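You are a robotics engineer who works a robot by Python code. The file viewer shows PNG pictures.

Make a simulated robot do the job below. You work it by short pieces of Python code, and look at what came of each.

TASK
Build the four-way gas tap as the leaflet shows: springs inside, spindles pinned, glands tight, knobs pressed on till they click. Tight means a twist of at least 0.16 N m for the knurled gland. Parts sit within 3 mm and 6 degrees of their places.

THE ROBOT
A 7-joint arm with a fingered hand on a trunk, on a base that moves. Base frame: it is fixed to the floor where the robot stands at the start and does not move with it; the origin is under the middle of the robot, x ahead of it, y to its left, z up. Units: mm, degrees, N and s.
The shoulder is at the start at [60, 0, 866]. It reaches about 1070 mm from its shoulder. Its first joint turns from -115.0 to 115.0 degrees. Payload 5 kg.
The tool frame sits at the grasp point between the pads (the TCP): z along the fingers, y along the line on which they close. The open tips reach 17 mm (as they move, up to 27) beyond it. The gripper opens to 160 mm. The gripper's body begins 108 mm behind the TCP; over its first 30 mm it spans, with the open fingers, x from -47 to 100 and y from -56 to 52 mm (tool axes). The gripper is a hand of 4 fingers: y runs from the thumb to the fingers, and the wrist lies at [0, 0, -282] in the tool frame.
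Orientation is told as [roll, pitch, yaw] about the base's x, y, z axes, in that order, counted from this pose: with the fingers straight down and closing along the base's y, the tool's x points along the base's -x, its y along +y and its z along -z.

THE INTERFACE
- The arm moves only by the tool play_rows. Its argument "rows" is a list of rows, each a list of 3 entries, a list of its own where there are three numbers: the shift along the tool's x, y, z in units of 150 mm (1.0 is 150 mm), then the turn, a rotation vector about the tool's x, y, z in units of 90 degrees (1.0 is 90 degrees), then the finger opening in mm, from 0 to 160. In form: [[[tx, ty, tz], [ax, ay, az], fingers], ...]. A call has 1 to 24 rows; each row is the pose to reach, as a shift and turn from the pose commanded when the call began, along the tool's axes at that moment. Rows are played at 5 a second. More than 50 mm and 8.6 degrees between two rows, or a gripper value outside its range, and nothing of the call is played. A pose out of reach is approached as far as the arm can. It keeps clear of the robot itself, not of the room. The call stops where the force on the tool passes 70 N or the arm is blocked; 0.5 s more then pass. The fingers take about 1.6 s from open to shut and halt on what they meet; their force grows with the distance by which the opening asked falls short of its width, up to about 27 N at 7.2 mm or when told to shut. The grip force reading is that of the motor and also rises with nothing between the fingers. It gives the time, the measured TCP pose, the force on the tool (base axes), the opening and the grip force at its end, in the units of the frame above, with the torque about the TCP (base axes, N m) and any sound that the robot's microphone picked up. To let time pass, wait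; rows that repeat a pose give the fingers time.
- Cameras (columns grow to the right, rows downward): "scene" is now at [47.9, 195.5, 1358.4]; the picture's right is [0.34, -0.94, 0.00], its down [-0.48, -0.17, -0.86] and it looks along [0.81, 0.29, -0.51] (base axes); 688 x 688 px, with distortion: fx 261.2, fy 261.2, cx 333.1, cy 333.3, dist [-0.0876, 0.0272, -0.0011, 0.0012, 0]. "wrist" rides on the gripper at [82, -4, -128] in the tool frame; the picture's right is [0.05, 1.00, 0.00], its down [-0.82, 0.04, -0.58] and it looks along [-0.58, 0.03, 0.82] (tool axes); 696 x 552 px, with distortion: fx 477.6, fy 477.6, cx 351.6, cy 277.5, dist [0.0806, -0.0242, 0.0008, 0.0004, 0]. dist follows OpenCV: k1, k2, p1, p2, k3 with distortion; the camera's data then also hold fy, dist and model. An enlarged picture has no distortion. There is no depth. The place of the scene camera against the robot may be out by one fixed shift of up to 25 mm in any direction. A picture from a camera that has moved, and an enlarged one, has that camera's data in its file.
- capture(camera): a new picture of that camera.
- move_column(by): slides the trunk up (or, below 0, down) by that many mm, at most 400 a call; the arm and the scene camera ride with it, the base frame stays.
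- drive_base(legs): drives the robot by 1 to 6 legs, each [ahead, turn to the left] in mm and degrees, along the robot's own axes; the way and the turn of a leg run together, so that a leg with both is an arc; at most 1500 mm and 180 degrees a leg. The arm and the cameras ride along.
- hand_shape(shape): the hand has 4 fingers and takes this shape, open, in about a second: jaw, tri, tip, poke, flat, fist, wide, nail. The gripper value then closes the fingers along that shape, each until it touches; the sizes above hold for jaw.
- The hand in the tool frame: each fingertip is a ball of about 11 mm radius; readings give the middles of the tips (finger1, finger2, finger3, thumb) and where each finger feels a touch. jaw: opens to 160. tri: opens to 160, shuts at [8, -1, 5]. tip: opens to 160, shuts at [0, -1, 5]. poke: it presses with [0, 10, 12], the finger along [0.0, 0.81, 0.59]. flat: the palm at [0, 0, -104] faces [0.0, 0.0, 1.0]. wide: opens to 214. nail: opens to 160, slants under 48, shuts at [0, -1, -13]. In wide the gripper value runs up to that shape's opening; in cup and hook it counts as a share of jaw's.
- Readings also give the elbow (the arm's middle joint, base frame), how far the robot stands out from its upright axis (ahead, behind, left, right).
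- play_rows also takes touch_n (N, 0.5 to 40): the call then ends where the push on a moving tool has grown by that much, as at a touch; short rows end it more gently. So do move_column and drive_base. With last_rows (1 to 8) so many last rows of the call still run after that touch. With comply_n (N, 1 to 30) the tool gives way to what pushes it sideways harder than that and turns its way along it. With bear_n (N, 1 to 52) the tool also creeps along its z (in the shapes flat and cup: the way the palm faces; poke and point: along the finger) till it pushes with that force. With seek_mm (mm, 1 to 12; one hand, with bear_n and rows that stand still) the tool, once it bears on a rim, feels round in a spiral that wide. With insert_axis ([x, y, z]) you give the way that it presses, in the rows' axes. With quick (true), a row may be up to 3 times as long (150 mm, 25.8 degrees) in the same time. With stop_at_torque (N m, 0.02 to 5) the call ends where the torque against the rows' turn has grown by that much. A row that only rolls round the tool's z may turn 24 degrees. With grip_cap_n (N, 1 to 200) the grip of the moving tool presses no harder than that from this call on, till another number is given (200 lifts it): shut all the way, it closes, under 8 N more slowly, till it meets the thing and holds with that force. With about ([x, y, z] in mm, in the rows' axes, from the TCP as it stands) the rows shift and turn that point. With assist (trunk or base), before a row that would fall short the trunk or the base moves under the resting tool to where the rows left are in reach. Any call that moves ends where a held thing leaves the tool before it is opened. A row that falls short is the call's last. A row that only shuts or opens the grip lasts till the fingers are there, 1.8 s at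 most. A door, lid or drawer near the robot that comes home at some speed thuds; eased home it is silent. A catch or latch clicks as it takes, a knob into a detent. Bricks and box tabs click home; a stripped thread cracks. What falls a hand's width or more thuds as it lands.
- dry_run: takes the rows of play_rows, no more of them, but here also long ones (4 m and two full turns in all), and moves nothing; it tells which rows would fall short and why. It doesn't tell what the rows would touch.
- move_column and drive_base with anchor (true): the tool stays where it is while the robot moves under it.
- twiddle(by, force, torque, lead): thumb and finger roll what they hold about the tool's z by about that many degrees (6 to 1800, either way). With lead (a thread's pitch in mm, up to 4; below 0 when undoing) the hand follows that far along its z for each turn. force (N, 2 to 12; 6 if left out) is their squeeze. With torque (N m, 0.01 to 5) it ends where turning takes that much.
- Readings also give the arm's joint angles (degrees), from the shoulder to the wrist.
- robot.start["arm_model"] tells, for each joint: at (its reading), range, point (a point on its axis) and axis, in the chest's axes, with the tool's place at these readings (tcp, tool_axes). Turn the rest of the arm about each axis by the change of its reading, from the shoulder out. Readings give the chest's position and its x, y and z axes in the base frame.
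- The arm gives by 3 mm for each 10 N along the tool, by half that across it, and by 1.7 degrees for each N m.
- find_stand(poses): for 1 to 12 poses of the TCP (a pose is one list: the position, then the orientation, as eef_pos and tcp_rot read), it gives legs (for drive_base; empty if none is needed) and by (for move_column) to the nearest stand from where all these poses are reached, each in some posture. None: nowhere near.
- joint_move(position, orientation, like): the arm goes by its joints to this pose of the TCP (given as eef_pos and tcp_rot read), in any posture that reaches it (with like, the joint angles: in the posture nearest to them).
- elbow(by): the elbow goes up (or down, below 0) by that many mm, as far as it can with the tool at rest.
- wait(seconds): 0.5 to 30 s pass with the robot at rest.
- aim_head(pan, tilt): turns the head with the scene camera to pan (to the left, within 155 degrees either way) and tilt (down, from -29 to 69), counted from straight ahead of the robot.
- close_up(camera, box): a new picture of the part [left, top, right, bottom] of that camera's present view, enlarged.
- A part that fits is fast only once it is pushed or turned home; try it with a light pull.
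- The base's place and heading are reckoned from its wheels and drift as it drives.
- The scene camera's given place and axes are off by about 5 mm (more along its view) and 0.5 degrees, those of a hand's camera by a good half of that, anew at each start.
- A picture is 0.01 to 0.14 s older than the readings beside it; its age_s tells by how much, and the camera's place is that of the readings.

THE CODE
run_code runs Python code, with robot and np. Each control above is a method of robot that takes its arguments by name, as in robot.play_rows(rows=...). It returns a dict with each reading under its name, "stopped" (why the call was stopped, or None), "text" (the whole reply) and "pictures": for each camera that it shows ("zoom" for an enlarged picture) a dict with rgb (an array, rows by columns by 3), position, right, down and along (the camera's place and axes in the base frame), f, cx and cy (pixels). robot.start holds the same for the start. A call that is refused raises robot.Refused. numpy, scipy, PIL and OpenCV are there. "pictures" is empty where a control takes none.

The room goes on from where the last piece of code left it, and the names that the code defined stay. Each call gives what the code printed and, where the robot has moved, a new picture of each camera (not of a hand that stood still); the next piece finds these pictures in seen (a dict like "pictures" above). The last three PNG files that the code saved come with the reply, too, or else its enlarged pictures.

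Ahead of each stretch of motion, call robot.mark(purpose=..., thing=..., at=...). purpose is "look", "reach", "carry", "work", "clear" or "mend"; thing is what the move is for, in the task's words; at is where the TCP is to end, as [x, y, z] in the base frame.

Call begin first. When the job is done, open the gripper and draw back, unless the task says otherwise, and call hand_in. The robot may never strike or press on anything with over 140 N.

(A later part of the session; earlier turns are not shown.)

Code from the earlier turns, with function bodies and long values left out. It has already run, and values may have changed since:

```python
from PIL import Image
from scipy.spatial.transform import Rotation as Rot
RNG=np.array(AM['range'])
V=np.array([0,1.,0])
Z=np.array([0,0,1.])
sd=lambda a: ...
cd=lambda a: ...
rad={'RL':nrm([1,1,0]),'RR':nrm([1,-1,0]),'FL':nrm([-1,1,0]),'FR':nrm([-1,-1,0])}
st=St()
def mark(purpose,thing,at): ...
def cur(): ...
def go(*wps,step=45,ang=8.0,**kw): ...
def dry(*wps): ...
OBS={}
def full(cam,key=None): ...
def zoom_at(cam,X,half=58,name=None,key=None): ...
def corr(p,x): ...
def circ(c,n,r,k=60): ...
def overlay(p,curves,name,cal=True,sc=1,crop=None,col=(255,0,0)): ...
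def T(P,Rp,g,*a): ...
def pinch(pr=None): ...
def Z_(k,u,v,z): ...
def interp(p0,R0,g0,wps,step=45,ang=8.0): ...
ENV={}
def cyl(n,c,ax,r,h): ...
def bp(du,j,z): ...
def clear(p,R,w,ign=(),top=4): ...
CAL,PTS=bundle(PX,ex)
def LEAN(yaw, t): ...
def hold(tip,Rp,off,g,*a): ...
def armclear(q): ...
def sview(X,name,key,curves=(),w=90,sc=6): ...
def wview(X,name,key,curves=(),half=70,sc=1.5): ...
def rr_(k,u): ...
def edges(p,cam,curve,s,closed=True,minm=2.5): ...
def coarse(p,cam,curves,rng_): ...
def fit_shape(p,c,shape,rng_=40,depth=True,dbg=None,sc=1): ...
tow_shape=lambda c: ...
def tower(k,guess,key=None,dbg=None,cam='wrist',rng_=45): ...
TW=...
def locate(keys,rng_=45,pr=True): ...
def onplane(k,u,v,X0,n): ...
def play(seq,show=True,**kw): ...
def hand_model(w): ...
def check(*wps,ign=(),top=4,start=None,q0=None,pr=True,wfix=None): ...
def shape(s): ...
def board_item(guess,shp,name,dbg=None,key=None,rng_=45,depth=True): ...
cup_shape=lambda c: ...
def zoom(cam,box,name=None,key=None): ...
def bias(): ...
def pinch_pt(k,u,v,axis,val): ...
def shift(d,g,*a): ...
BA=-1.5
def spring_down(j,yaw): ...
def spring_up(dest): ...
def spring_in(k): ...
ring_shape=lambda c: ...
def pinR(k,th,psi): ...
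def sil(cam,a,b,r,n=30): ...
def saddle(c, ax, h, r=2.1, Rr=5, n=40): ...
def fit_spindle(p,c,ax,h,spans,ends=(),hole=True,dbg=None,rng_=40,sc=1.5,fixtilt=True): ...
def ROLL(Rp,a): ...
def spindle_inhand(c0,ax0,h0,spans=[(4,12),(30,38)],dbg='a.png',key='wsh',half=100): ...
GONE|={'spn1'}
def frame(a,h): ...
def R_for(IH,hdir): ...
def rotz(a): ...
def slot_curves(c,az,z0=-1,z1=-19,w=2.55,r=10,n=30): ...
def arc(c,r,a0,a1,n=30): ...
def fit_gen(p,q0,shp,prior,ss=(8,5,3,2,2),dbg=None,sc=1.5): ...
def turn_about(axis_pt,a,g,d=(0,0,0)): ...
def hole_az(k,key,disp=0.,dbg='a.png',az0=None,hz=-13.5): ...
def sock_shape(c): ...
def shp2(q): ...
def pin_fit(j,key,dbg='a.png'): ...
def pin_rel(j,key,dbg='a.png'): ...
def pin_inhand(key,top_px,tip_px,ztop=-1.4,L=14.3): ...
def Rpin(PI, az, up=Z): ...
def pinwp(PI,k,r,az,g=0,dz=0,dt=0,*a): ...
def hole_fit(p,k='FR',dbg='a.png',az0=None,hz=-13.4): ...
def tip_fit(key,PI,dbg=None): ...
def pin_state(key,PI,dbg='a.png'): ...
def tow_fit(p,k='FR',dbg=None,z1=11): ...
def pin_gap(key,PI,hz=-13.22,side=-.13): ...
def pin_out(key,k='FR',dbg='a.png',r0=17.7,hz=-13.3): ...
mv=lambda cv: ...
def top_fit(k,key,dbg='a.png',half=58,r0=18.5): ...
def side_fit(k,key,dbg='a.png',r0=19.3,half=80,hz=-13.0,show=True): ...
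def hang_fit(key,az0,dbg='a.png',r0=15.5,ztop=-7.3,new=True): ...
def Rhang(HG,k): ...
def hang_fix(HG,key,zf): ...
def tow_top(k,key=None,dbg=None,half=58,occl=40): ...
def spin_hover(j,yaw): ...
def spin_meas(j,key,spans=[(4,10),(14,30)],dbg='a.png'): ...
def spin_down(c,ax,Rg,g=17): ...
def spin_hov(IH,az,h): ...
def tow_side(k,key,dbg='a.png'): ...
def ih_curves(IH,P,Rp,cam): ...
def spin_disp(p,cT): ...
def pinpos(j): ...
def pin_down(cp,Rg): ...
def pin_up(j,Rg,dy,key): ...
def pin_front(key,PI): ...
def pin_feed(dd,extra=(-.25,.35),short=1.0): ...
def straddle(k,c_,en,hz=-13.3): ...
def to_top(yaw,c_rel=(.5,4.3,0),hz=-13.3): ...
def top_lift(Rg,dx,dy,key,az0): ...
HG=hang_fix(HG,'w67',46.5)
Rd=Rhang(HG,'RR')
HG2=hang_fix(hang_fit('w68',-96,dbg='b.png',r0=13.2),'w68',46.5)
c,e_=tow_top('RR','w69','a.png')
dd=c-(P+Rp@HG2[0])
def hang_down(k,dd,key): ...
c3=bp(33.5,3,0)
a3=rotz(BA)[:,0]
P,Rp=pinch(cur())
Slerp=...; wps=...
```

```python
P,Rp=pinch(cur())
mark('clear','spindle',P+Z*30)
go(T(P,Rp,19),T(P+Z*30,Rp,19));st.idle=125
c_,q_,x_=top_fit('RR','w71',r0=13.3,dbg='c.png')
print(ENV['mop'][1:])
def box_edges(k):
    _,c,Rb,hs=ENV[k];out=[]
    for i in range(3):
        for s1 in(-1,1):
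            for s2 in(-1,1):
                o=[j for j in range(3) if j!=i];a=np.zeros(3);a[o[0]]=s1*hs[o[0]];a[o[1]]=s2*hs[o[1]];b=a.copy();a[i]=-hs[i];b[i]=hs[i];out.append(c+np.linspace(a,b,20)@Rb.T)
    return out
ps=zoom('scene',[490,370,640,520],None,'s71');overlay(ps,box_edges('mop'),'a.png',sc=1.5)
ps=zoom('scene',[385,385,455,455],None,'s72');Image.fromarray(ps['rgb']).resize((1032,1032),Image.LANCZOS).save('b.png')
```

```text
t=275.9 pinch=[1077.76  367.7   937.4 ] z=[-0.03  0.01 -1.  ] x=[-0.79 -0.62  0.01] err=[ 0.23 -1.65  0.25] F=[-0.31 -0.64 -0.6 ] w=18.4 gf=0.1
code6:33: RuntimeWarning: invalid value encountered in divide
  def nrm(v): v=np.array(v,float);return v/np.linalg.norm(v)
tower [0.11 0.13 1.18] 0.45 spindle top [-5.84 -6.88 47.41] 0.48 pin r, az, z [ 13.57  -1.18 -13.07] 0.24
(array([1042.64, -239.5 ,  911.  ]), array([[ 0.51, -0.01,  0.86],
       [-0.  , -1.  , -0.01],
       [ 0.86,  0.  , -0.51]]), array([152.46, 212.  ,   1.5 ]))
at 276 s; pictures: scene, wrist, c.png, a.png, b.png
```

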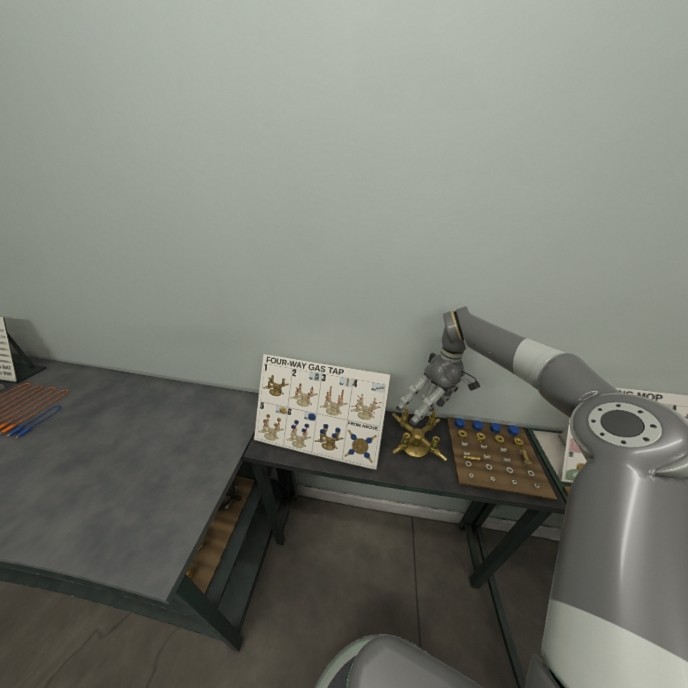

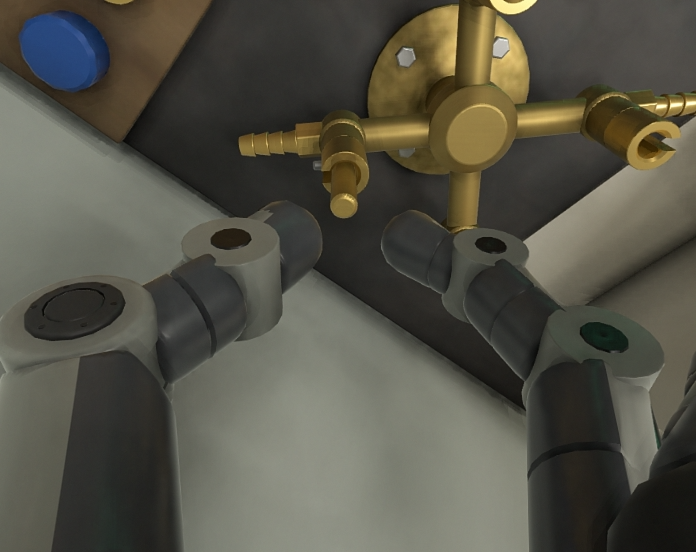

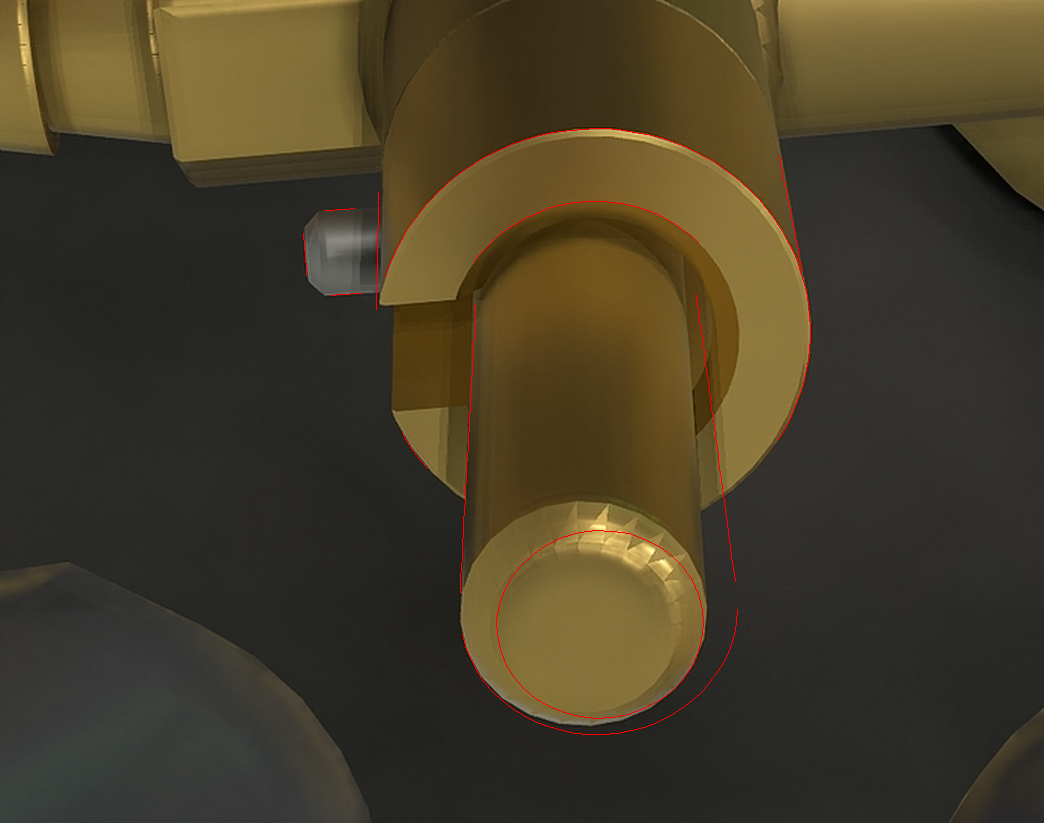

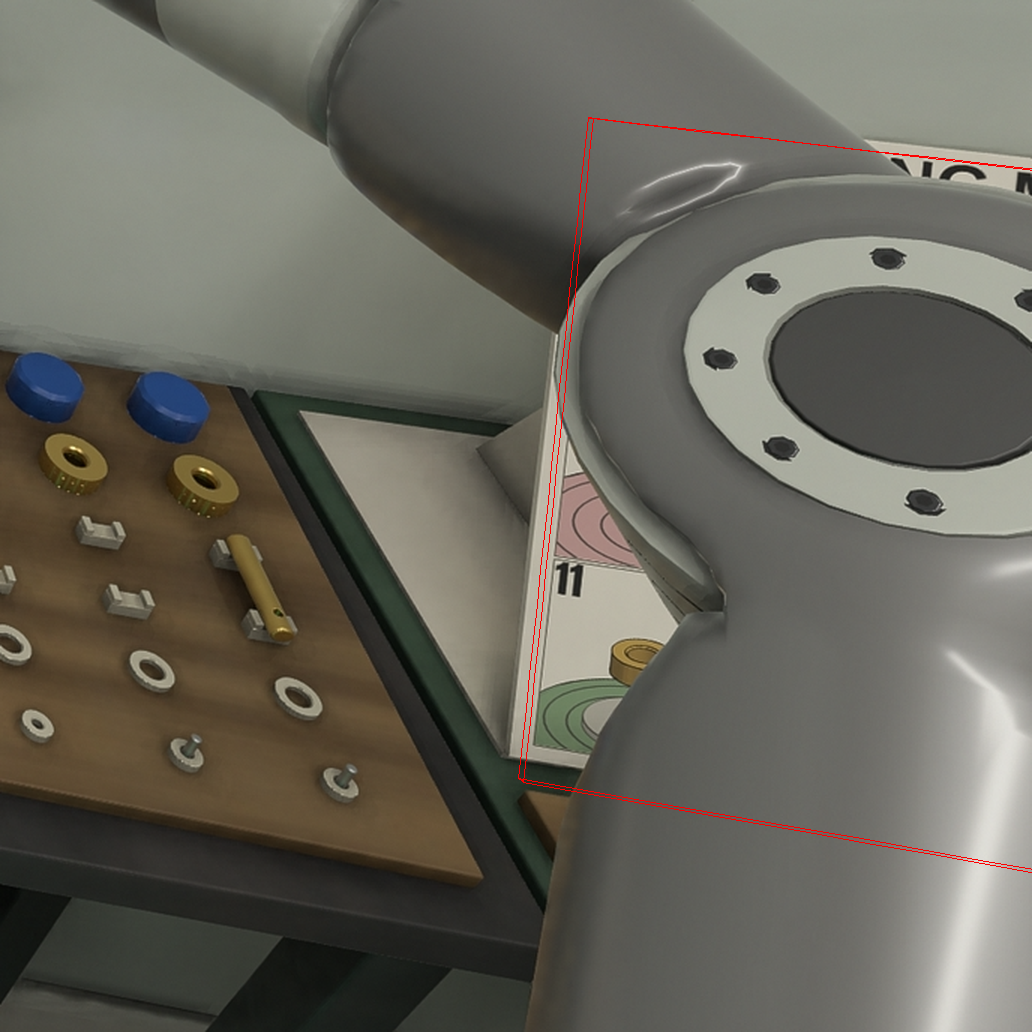

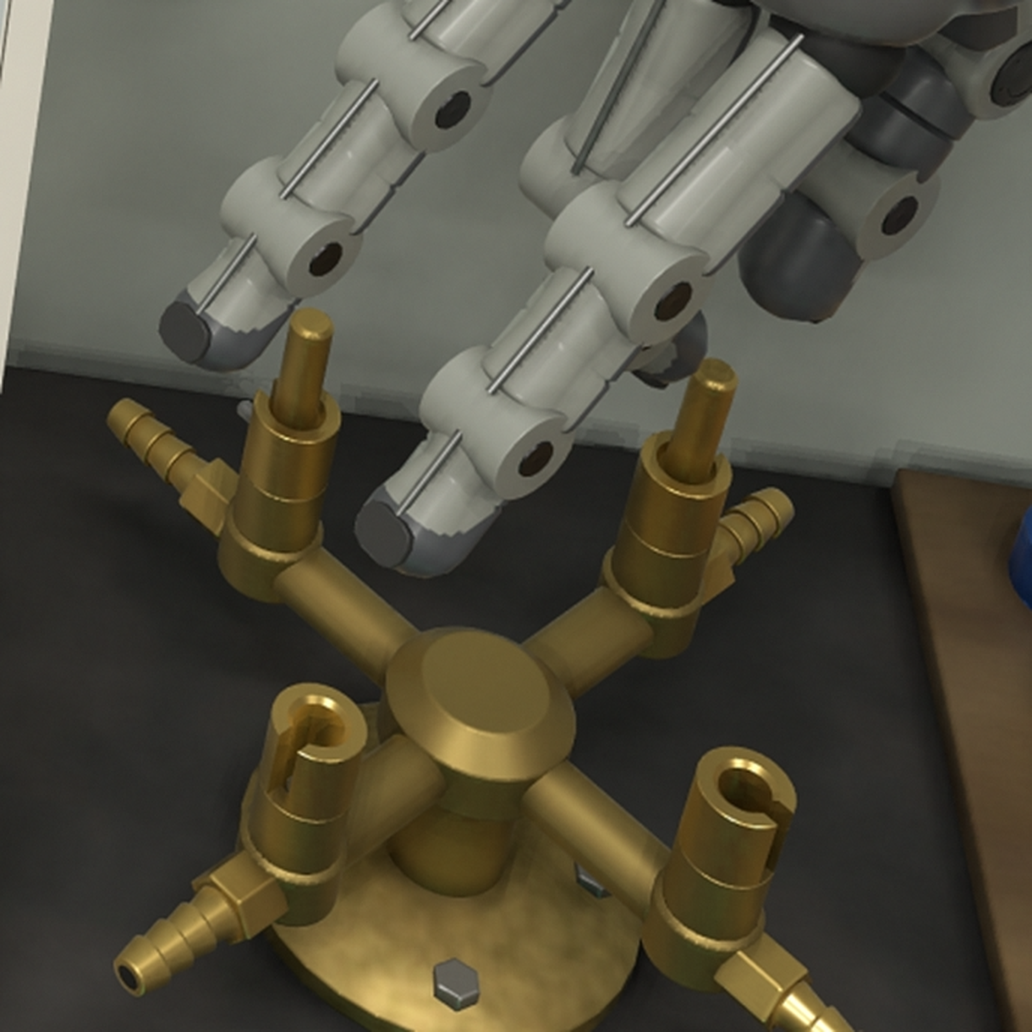

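```python
_,c,Rb_,hs=ENV['mop'];ENV['mop']=(ENV['mop'][0],c+[0,4,2],Rb_,hs)
dC=9.5
Rg=ROLL(LEAN(178.5,-dC),-1.0);G=c3+a3*23
wps=[T([1055,240,910],LEAN(195,-dC/2),17),T(G+[0,45,40],Rg,17),T(G+[0,8,25],Rg,17)]
check(*wps)
mark('reach','spindle',G)
go(*wps)
cC,axC,hC=spin_meas(3,'w72',spans=[(6,14),(16,30)])
p=full('wrist');Image.fromarray(np.clip(p['rgb']*1.5,0,255).astype(np.uint8)).save('b.png')
```

```text
clear [(6.4, 'SRR', 'fingernail', 2), (10.7, 'spn3', 'thumbnail', 39), (15.1, 'crB3', 'thumbtip', 40), (17.0, 'mop', 'thumb', 40)] of 40 | arm (38.9, 'wall') q [  36.   69.   49.   51.  -78.  104. -129.] margin 38 ikerr 0.0
t=278.0 pinch=[1032.47   69.59  826.76] z=[-0.17  0.03 -0.99] x=[-0.99  0.03  0.17] err=[-2.12  0.77 -1.84] F=[ 0.34  0.73 -0.6 ] w=17.1 gf=0.0
hole at [1009.96   63.05  803.85] d [-1.66  1.66  0.25] axis yaw -1.5220578003819727 hole dir [-0. -0.  1.] [ 0.06 -0.02  0.  ] 0.19
at 278 s; pictures: scene, wrist, a.png, b.png
```

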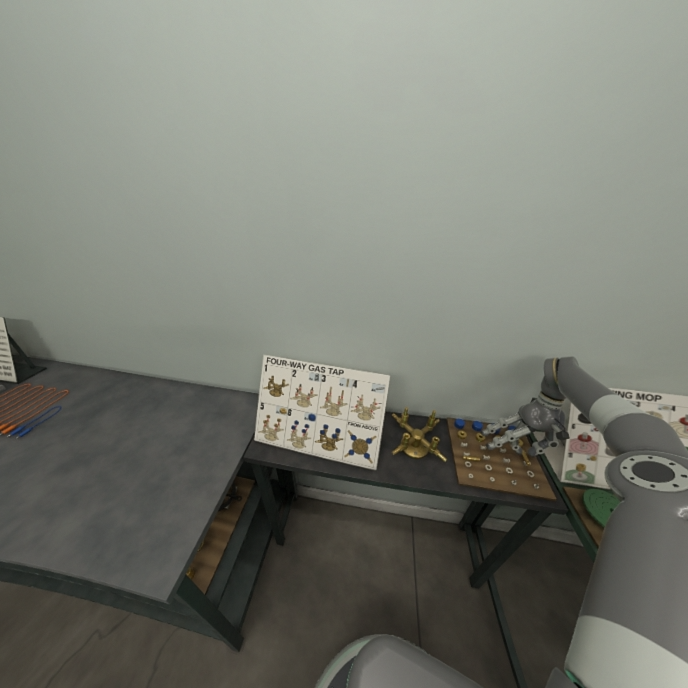

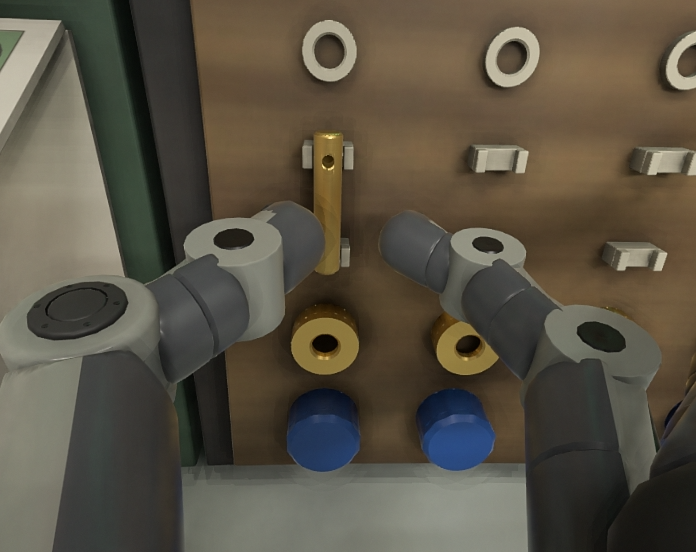

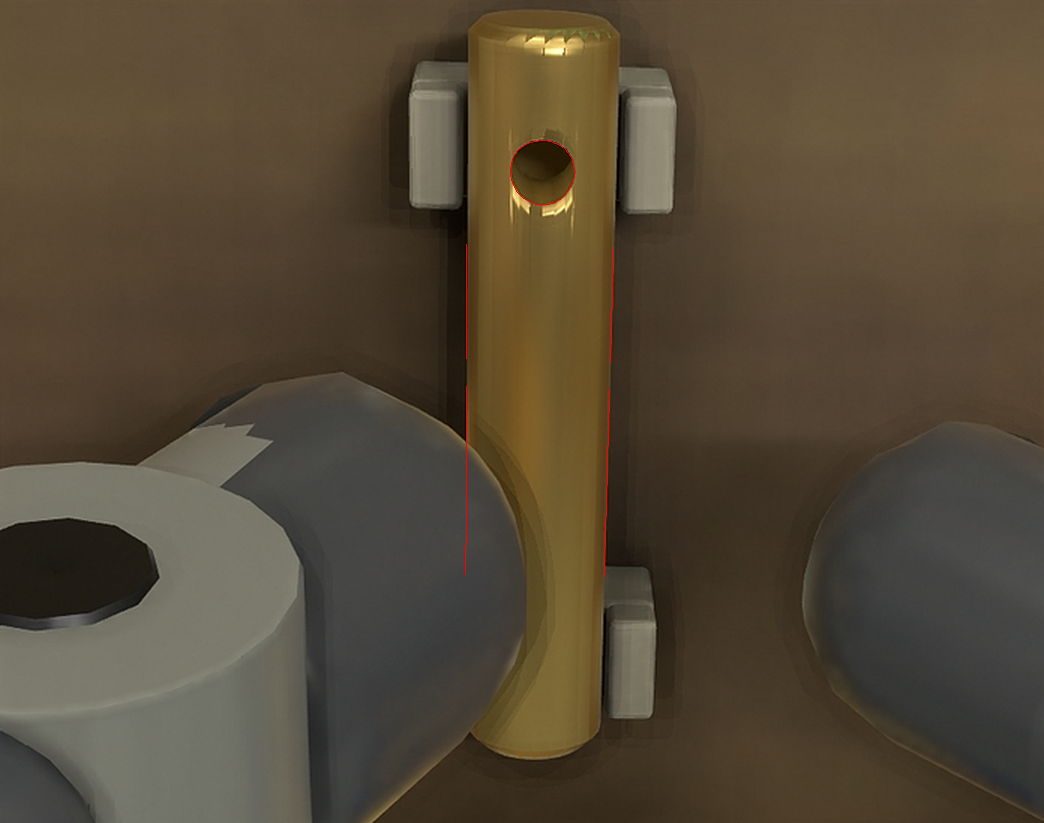

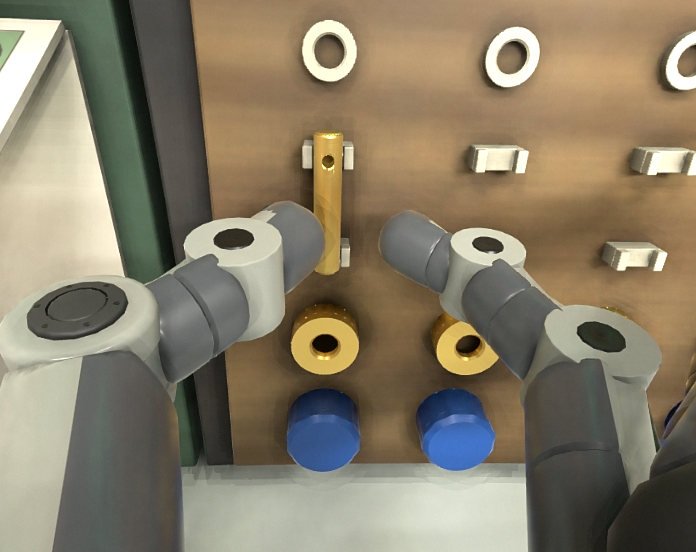

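```python
p=full('wrist','w73');print(Z_('w73',65,22,783),Z_('w73',125,300,783),Z_('w73',103,190,783))
def minclear(*wps,ign=(),start=None,wfix=None):
    p0,R0=start or cur();return min(c_ for p,R,g in interp(p0,R0,st.g,[w[:3] for w in wps],6,3) for c_ in clear(p,R,g if wfix is None else wfix,ign,1))
def gos(*wps,ign=(),lim=6,wfix=None,**kw):
    m=minclear(*wps,ign=ign,wfix=wfix)
    if m[0]<lim: raise RuntimeError(f'too close: {m}')
    return go(*wps,**kw)
tg=cC+axC*23.5-bias()-Rg[:,1]*.7;tg[2]-=.3
wps=[T(tg+Z*19,Rg,17),T(tg+Z*8,Rg,17),T(tg,Rg,17,1.5)]
check(*wps,top=7)
r=gos(*wps,ign=('board','spn3','crB3'),touch_n=1.5)
cC2,axC2,hC2=spin_meas(3,'w74',spans=[(2,8),(6,10)]);P,Rp=pinch();print('axis point in pinch frame',Rp.T@(cC2+axC2*23.5-P))
```

```text
[970.6  -23.33 783.  ] [1075.47  -25.01  783.  ] [1027.07  -23.94  783.  ]
clear [(0.4, 'board', 'thumbnail', 4), (3.4, 'crB3', 'thumbtip', 4), (4.3, 'spn3', 'thumbtip', 4), (8.4, 'table', 'thumbnail', 4), (10.1, 'gl1', 'f3', 4), (10.5, 'crB2', 'finger', 4), (10.6, 'mop', 'thumb', 1)] of 4 | arm (43.3, 'wall') q [  36.   72.   49.   47.  -80.  103. -131.] margin 41 ikerr 0.0
t=280.8 pinch=[1035.32   61.71  805.68] z=[-0.17  0.02 -0.99] x=[-0.99  0.03  0.17] err=[-0.22  0.75  0.31] F=[ 0.   -0.32  1.2 ] w=16.9 gf=0.0
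   | touch: [-, -, -, [-8.0, -23.2, 19.0]]
   | stopped in row 8: the force on the tool changed by as much as was asked; the commanded pose now lies on the row's line, as far along as the tool got
hole at [1010.57   63.45  803.9 ] d [-1.05  2.07  0.3 ] axis yaw -1.6462003644270629 hole dir [-0.   -0.01  1.  ] [ 0.29 -0.15  0.01] 0.24
axis point in pinch frame [0.97 0.99 2.  ]
at 281 s; pictures: scene, wrist, a.png
```

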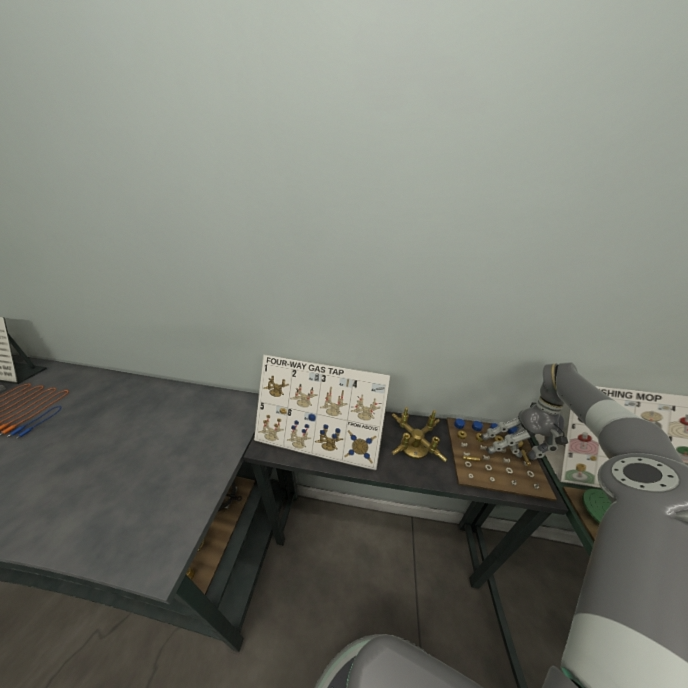

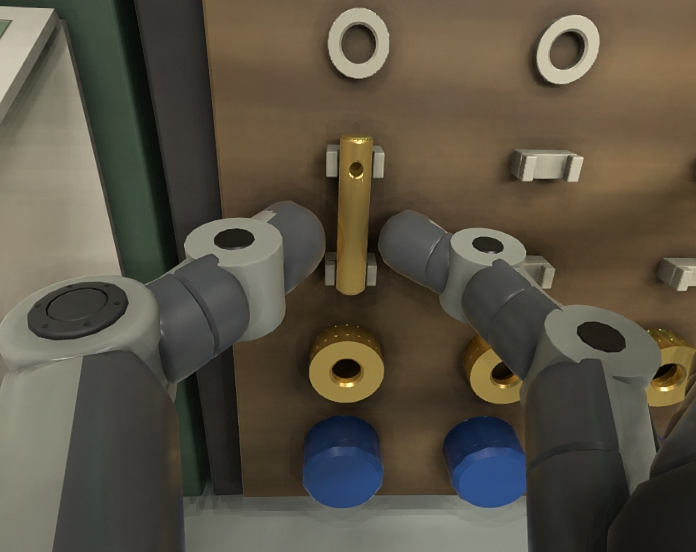

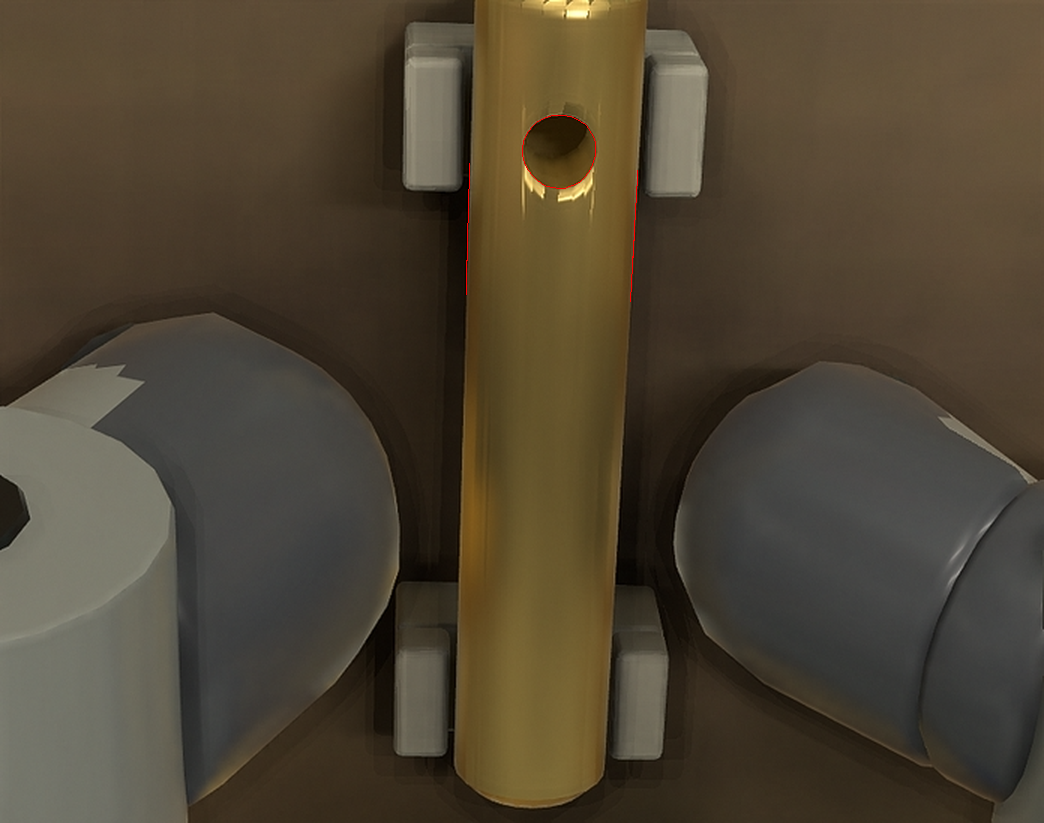

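```python
p0,R0=cur();dy=.3*Rg[:,1]-axC*1.0
mark('carry','spindle',TW['FR']+Z*10)
seq=[(p0+dy,R0,0),(p0+dy,R0,0),(p0+dy,R0,0),(p0+dy+Z*4,R0,0),(p0+dy+Z*12,R0,0),(p0+dy+Z*28+V*8,R0,0)]
r=play(seq,grip_cap_n=4.5)
GONE.add('spn3');ENV.pop('spn3',None);st.idle=100
IHC=spindle_inhand(Rg.T@(-axC*23.5)+[0,.6,2.2],Rg.T@axC,Rg.T@Z,spans=[(3,9),(36,40)],key='w75')
Rf=R_for(IHC,[cd(225),sd(225),0]);sl=Slerp([0,1],Rot.from_matrix([Rg,Rf]))
wps=[T([1020,160,900],sl(.3).as_matrix(),0),T([985,280,945],sl(.7).as_matrix(),0),spin_hov(IHC,225,12)]
q=check(*wps,wfix=6);check(spin_hov(IHC,225,-22),start=wps[-1][:2],q0=q,wfix=6)
dry(*wps,spin_hov(IHC,225,-22))
```

```text
t=282.5 pinch=[1032.45   69.64  835.18] z=[-0.17  0.02 -0.99] x=[-0.99  0.03  0.17] err=[-2.1   0.36  1.56] F=[ 0.48 -1.1  -0.4 ] w=4.0 gf=4.6
   | touch: [-, [-0.4, 4.3, 7.2], -, [0.4, -6.5, 6.8]]
in hand: hole [16.37  0.68 16.69] axis [-87.9   -1.47 -47.67] hole dir [ 47.28 -15.75 -86.7 ] e 0.25
clear [(21.6, 'crB3', 'thumbnail', 0), (23.7, 'crA3', 'thumbnail', 0), (24.9, 'crB1', 'f3in', 0), (25.5, 'mop', 'thumb', 0)] of 42 | arm (52.0, 'wall') q [ 81.  70.  80. 130. -80.  10. -96.] margin 17 ikerr 0.0
clear [(-0.7, 'towFR', 'fingertip', 4), (34.9, 'towbFR', 'fingertip', 4), (37.7, 'armFR', 'fingernail', 4), (38.4, 'nutFR', 'thumbtip', 4)] of 4 | arm (225.4, 'table') q [ 78.  67.  73. 130. -83.   2. -89.] margin 17 ikerr 0.0
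every row is in reach
fingertips at the last pose, as now bent (base frame): [[727.0, 692.0, 870.0], [815.0, 656.0, 894.0], [744.0, 716.0, 923.0], [836.0, 637.0, 895.0]]
at 282 s; pictures: scene, wrist, a.png
```

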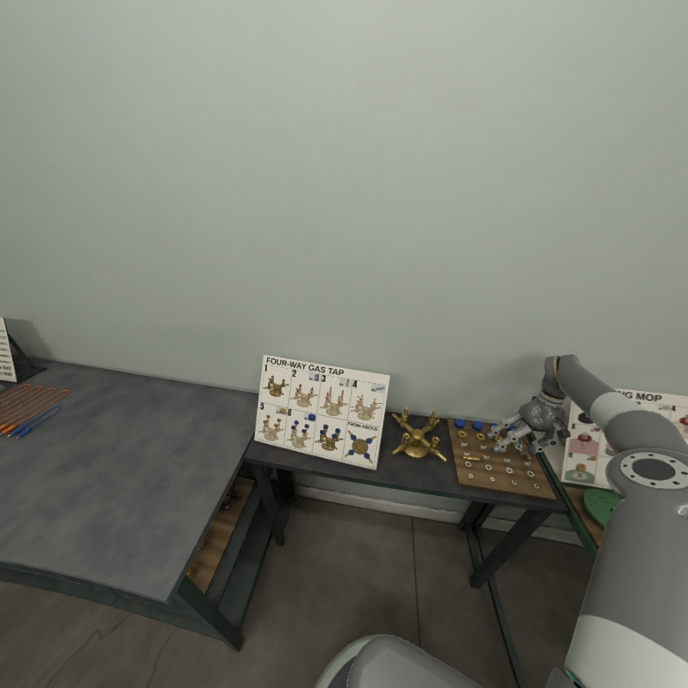

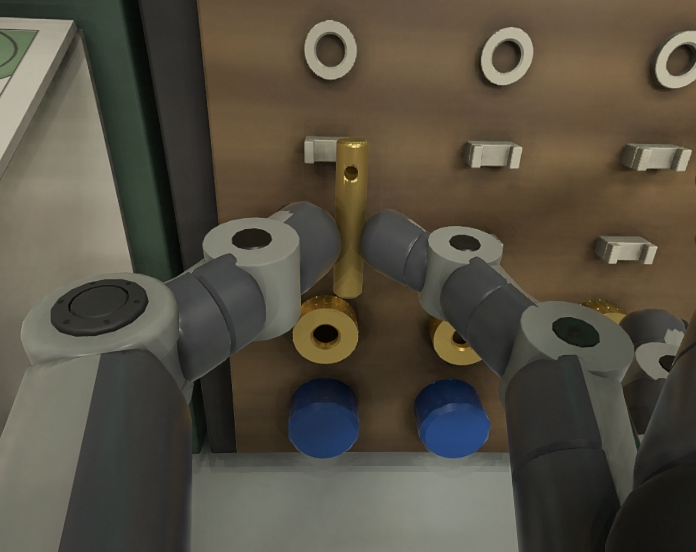

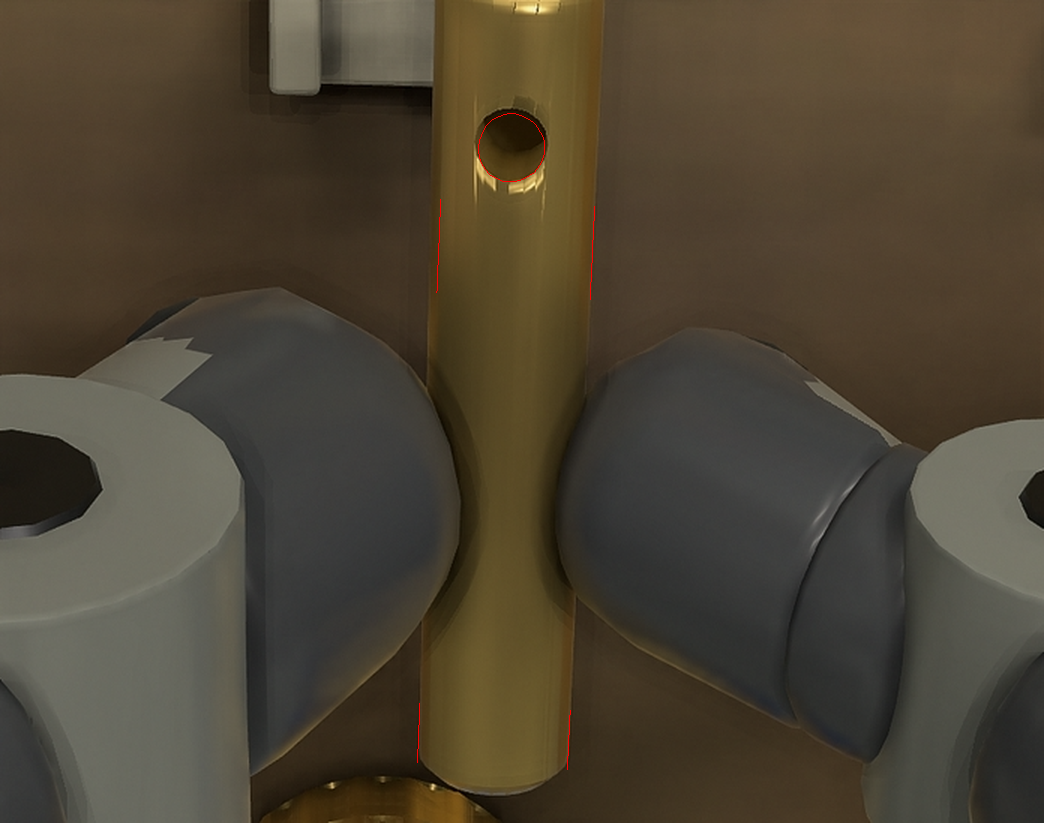

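```python
def ih_fit(key,IH0,spans,dbg='a.png',half=110,new=True,ends=True):
    if new:
        P,Rp=pinch();zoom_at('wrist',P+Rp@(IH0[0]+17*IH0[1]),half,None,key)
    p=OBS[key];cam=corr(p,CAL);P,Rp=pinch(p['tcp']);c0,a0,h0=[np.array(x,float) for x in IH0];e0=np.cross(a0,h0)
    def geo(q):
        Rq_=Rot.from_rotvec(np.radians(q[3]*a0+q[4]*h0+q[5]*e0)).as_matrix();m=c0+a0*23
        return m+q[:3]+Rq_@(c0-m),Rq_@a0,Rq_@h0
    def shp(q):
        c,a,h=geo(q);c=P+Rp@c;a=Rp@a;h=Rp@h;cv=[]
        for s0,s1 in spans: cv+=sil(cam,c+a*s0,c+a*s1,5)
        return cv+[saddle(c,a,h)]
    best=None
    for dy in(-1.2,-.6,0,.6):
        q,e=fit_gen(p,[0,dy,0,0,0,0],shp,[.3,.05,.3,.05,.05,.3],ss=(5,3,2,2))
        E=[edges(p,cam,cv,1.5,minm=1.2) for cv in shp(q)];n=sum(ok.sum() for _,_,ok in E)
        if best is None or n>best[0]: best=(n,q,e)
    n,q,e=best;overlay(p,shp(q),dbg,sc=1.5);o=geo(q)
    print('in hand: hole',o[0],'axis',o[1]*100,'hole dir',o[2]*100,'at pinch',o[0]+o[1]*23,'e',round(e,2),n);return o
IH0=(Rg.T@(-axC*23.5)+[0,0,2.5],Rg.T@axC,Rg.T@Z)
IHC=ih_fit('w76',IH0,[(-7,-3),(0,11),(33,40)])
```

```text
in hand: hole [22.81 -0.14  6.8 ] axis [-97.79   0.59 -20.9 ] hole dir [ 20.89  -1.99 -97.77] at pinch [ 0.32 -0.    1.99] e 0.25 195
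at 282 s; pictures: a.png
```

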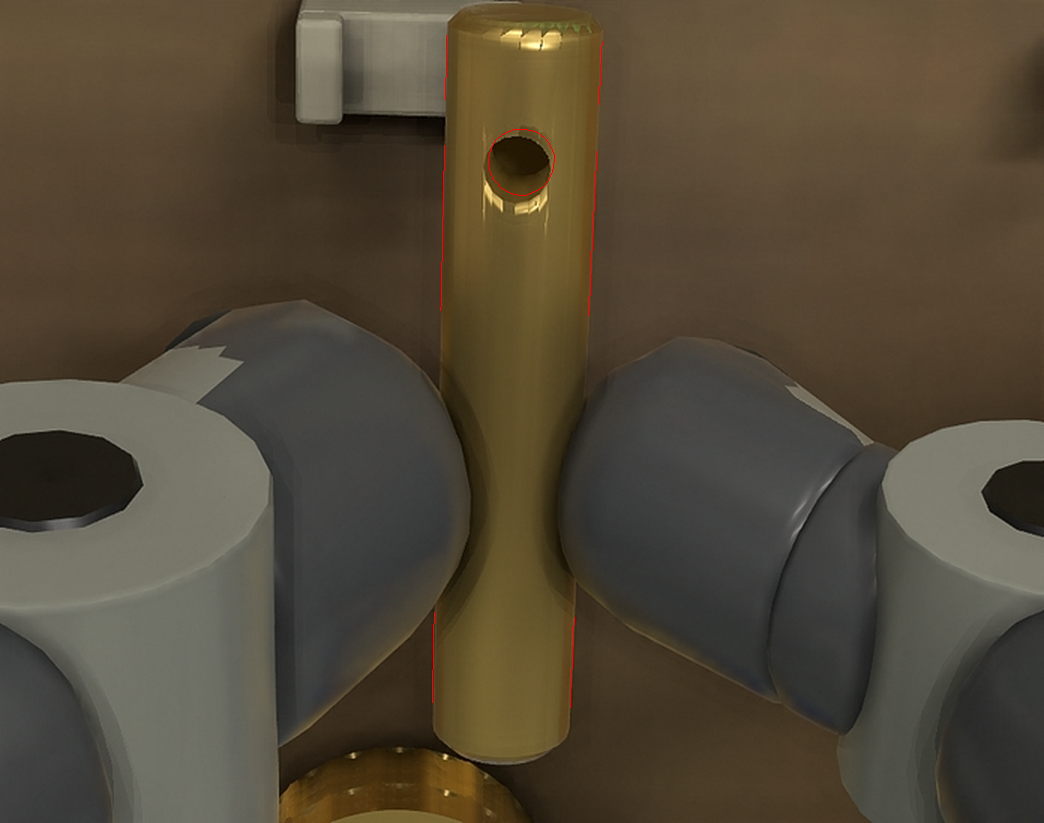

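```python
IH1=(IHC[0]+IHC[1]*.55,IHC[1],Rot.from_rotvec(np.radians(2.3)*IHC[1]*np.sign(np.cross(IHC[1],IHC[2])[1])*-1).apply(IHC[2]))
IHC=ih_fit('w76',IH1,[(-7,-3),(0,11),(33,40)],new=False)
p=OBS['w76'];P,Rp=pinch(p['tcp']);c=P+Rp@IHC[0];a=Rp@IHC[1]
overlay(p,ih_curves(IHC,P,Rp,corr(p,CAL))[:3]+[circ(c-a*9,a,4.2),circ(c+a*43,a,3.7),circ(c+a*41.8,a,5)],'a.png',sc=1.5)
Rf=R_for(IHC,[cd(225),sd(225),0]);sl=Slerp([0,1],Rot.from_matrix([Rg,Rf]))
wps=[T([1020,160,900],sl(.3).as_matrix(),0),T([985,280,945],sl(.7).as_matrix(),0),spin_hov(IHC,225,12)]
q=check(*wps,wfix=6);check(spin_hov(IHC,225,-22),start=wps[-1][:2],q0=q,wfix=6)
r=dry(*wps,spin_hov(IHC,225,-22))
```

```text
in hand: hole [22.32 -0.13  6.72] axis [-97.75   0.59 -21.08] hole dir [ 20.96  -8.38 -97.42] at pinch [-0.16  0.    1.87] e 0.25 220
clear [(21.5, 'crB3', 'thumbnail', 0), (23.6, 'crA3', 'thumbnail', 0), (25.3, 'crB1', 'f3in', 0), (25.3, 'mop', 'thumb', 0)] of 42 | arm (53.5, 'wall') q [  87.  101.   83.  127.  -72.   20. -132.] margin 20 ikerr 0.0
clear [(-0.3, 'towFR', 'thumbtip', 4), (31.4, 'table', 'cam', 4), (35.1, 'towbFR', 'thumbtip', 4), (38.3, 'armFR', 'thumbtip', 4)] of 4 | arm (127.2, 'green') q [  87.  104.   81.  126.  -73.   20. -135.] margin 21 ikerr 0.0
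every row is in reach
fingertips at the last pose, as now bent (base frame): [[730.0, 695.0, 868.0], [817.0, 659.0, 895.0], [737.0, 706.0, 927.0], [840.0, 642.0, 895.0]]
at 282 s; pictures: scene, wrist, a.png
```

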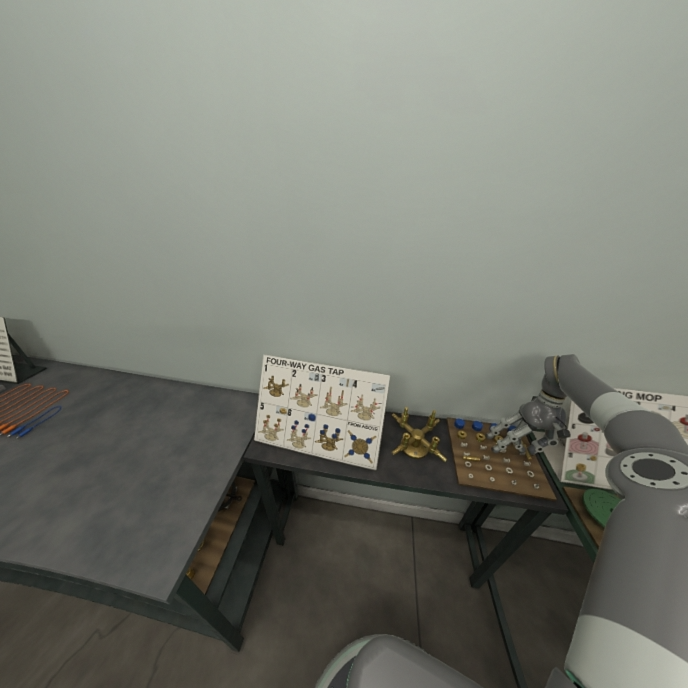

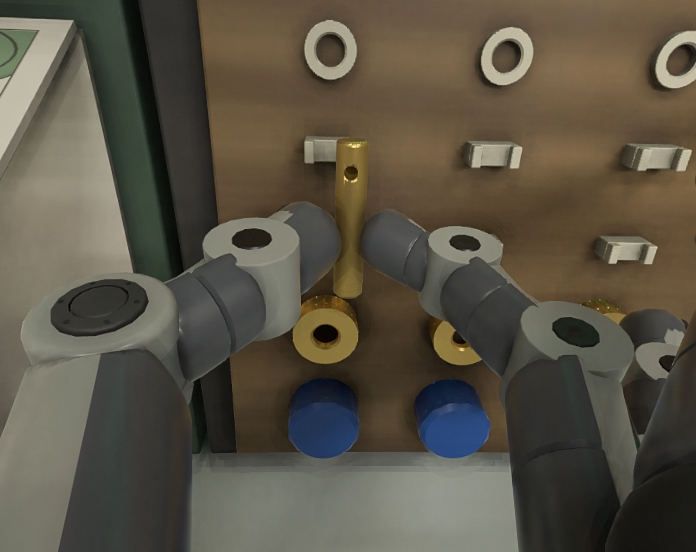

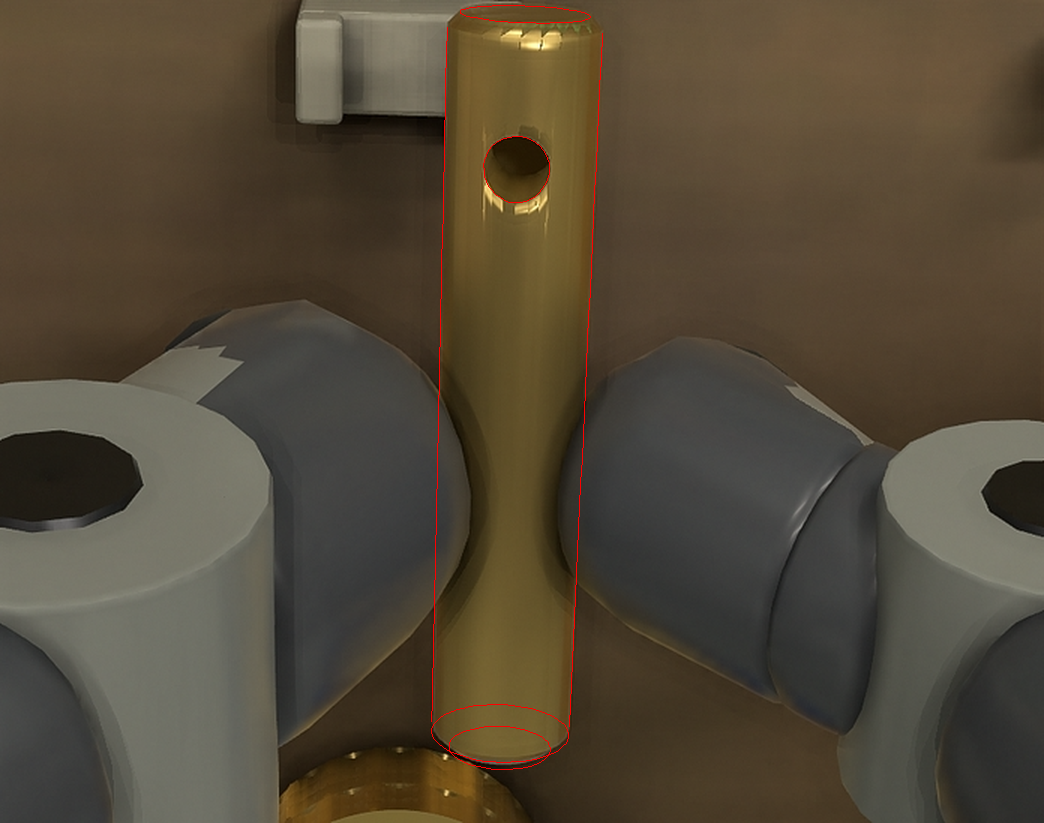

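```python
gos(*wps,wfix=6)
print(st.r['joint angles'])
IHC2=ih_fit('w77',IHC,[(-7,-3),(0,11),(33,40)],dbg='b.png')
p=zoom_at('wrist',TW['FR']-Z*3,70,None,'w78');cam=corr(p,CAL)
def tow_below(c,a0=224.6): return sil(cam,c-[0,0,1],c-[0,0,18],10)+slot_curves(c,a0,-1,-19)+[arc(c-[0,0,.3],10,a0+17,a0+80),arc(c-[0,0,.3],10,a0-80,a0-17),arc(c-Z*20,10,a0-70,a0+70)]
c,u,e_,s=fit_shape(p,TW['FR'],tow_below,60,dbg='a.png',sc=1.5)
P,Rp=pinch();foot=P+Rp@(IHC2[0]-9*IHC2[1]);dd=c-foot;print('FR - foot',dd,round(e_,2),c-TW['FR'],'axis',Rp@IHC2[1],'hole az',np.degrees(np.arctan2(*(Rp@IHC2[2])[1::-1]))%360)
ps=zoom_at('scene',TW['FR'],58,'c.png','s78')
```

```text
t=285.5 pinch=[986.14 365.18 929.16] z=[ 0.75  0.63 -0.21] x=[-0.16 -0.13 -0.98] err=[-0.76 -0.3   0.31] F=[-0.6   0.41  0.2 ] w=3.7 gf=4.1
   | touch: [-, [-0.2, 4.0, 7.3], -, [0.0, -5.7, 7.1]]
[87.0, 101.5, 83.6, 126.7, -72.4, 19.8, -131.2]
in hand: hole [22.17 -0.19  8.19] axis [-98.05   0.9  -19.64] hole dir [ 19.46  -9.95 -97.58] at pinch [-0.38  0.02  3.67] e 0.24 218
FR - foot [ -0.98   0.22 -13.45] 0.26 [-0.46  0.59 -1.28] axis [0.   0.02 1.  ] hole az 225.7741928275763
at 285 s; pictures: scene, wrist, b.png, a.png, c.png
```

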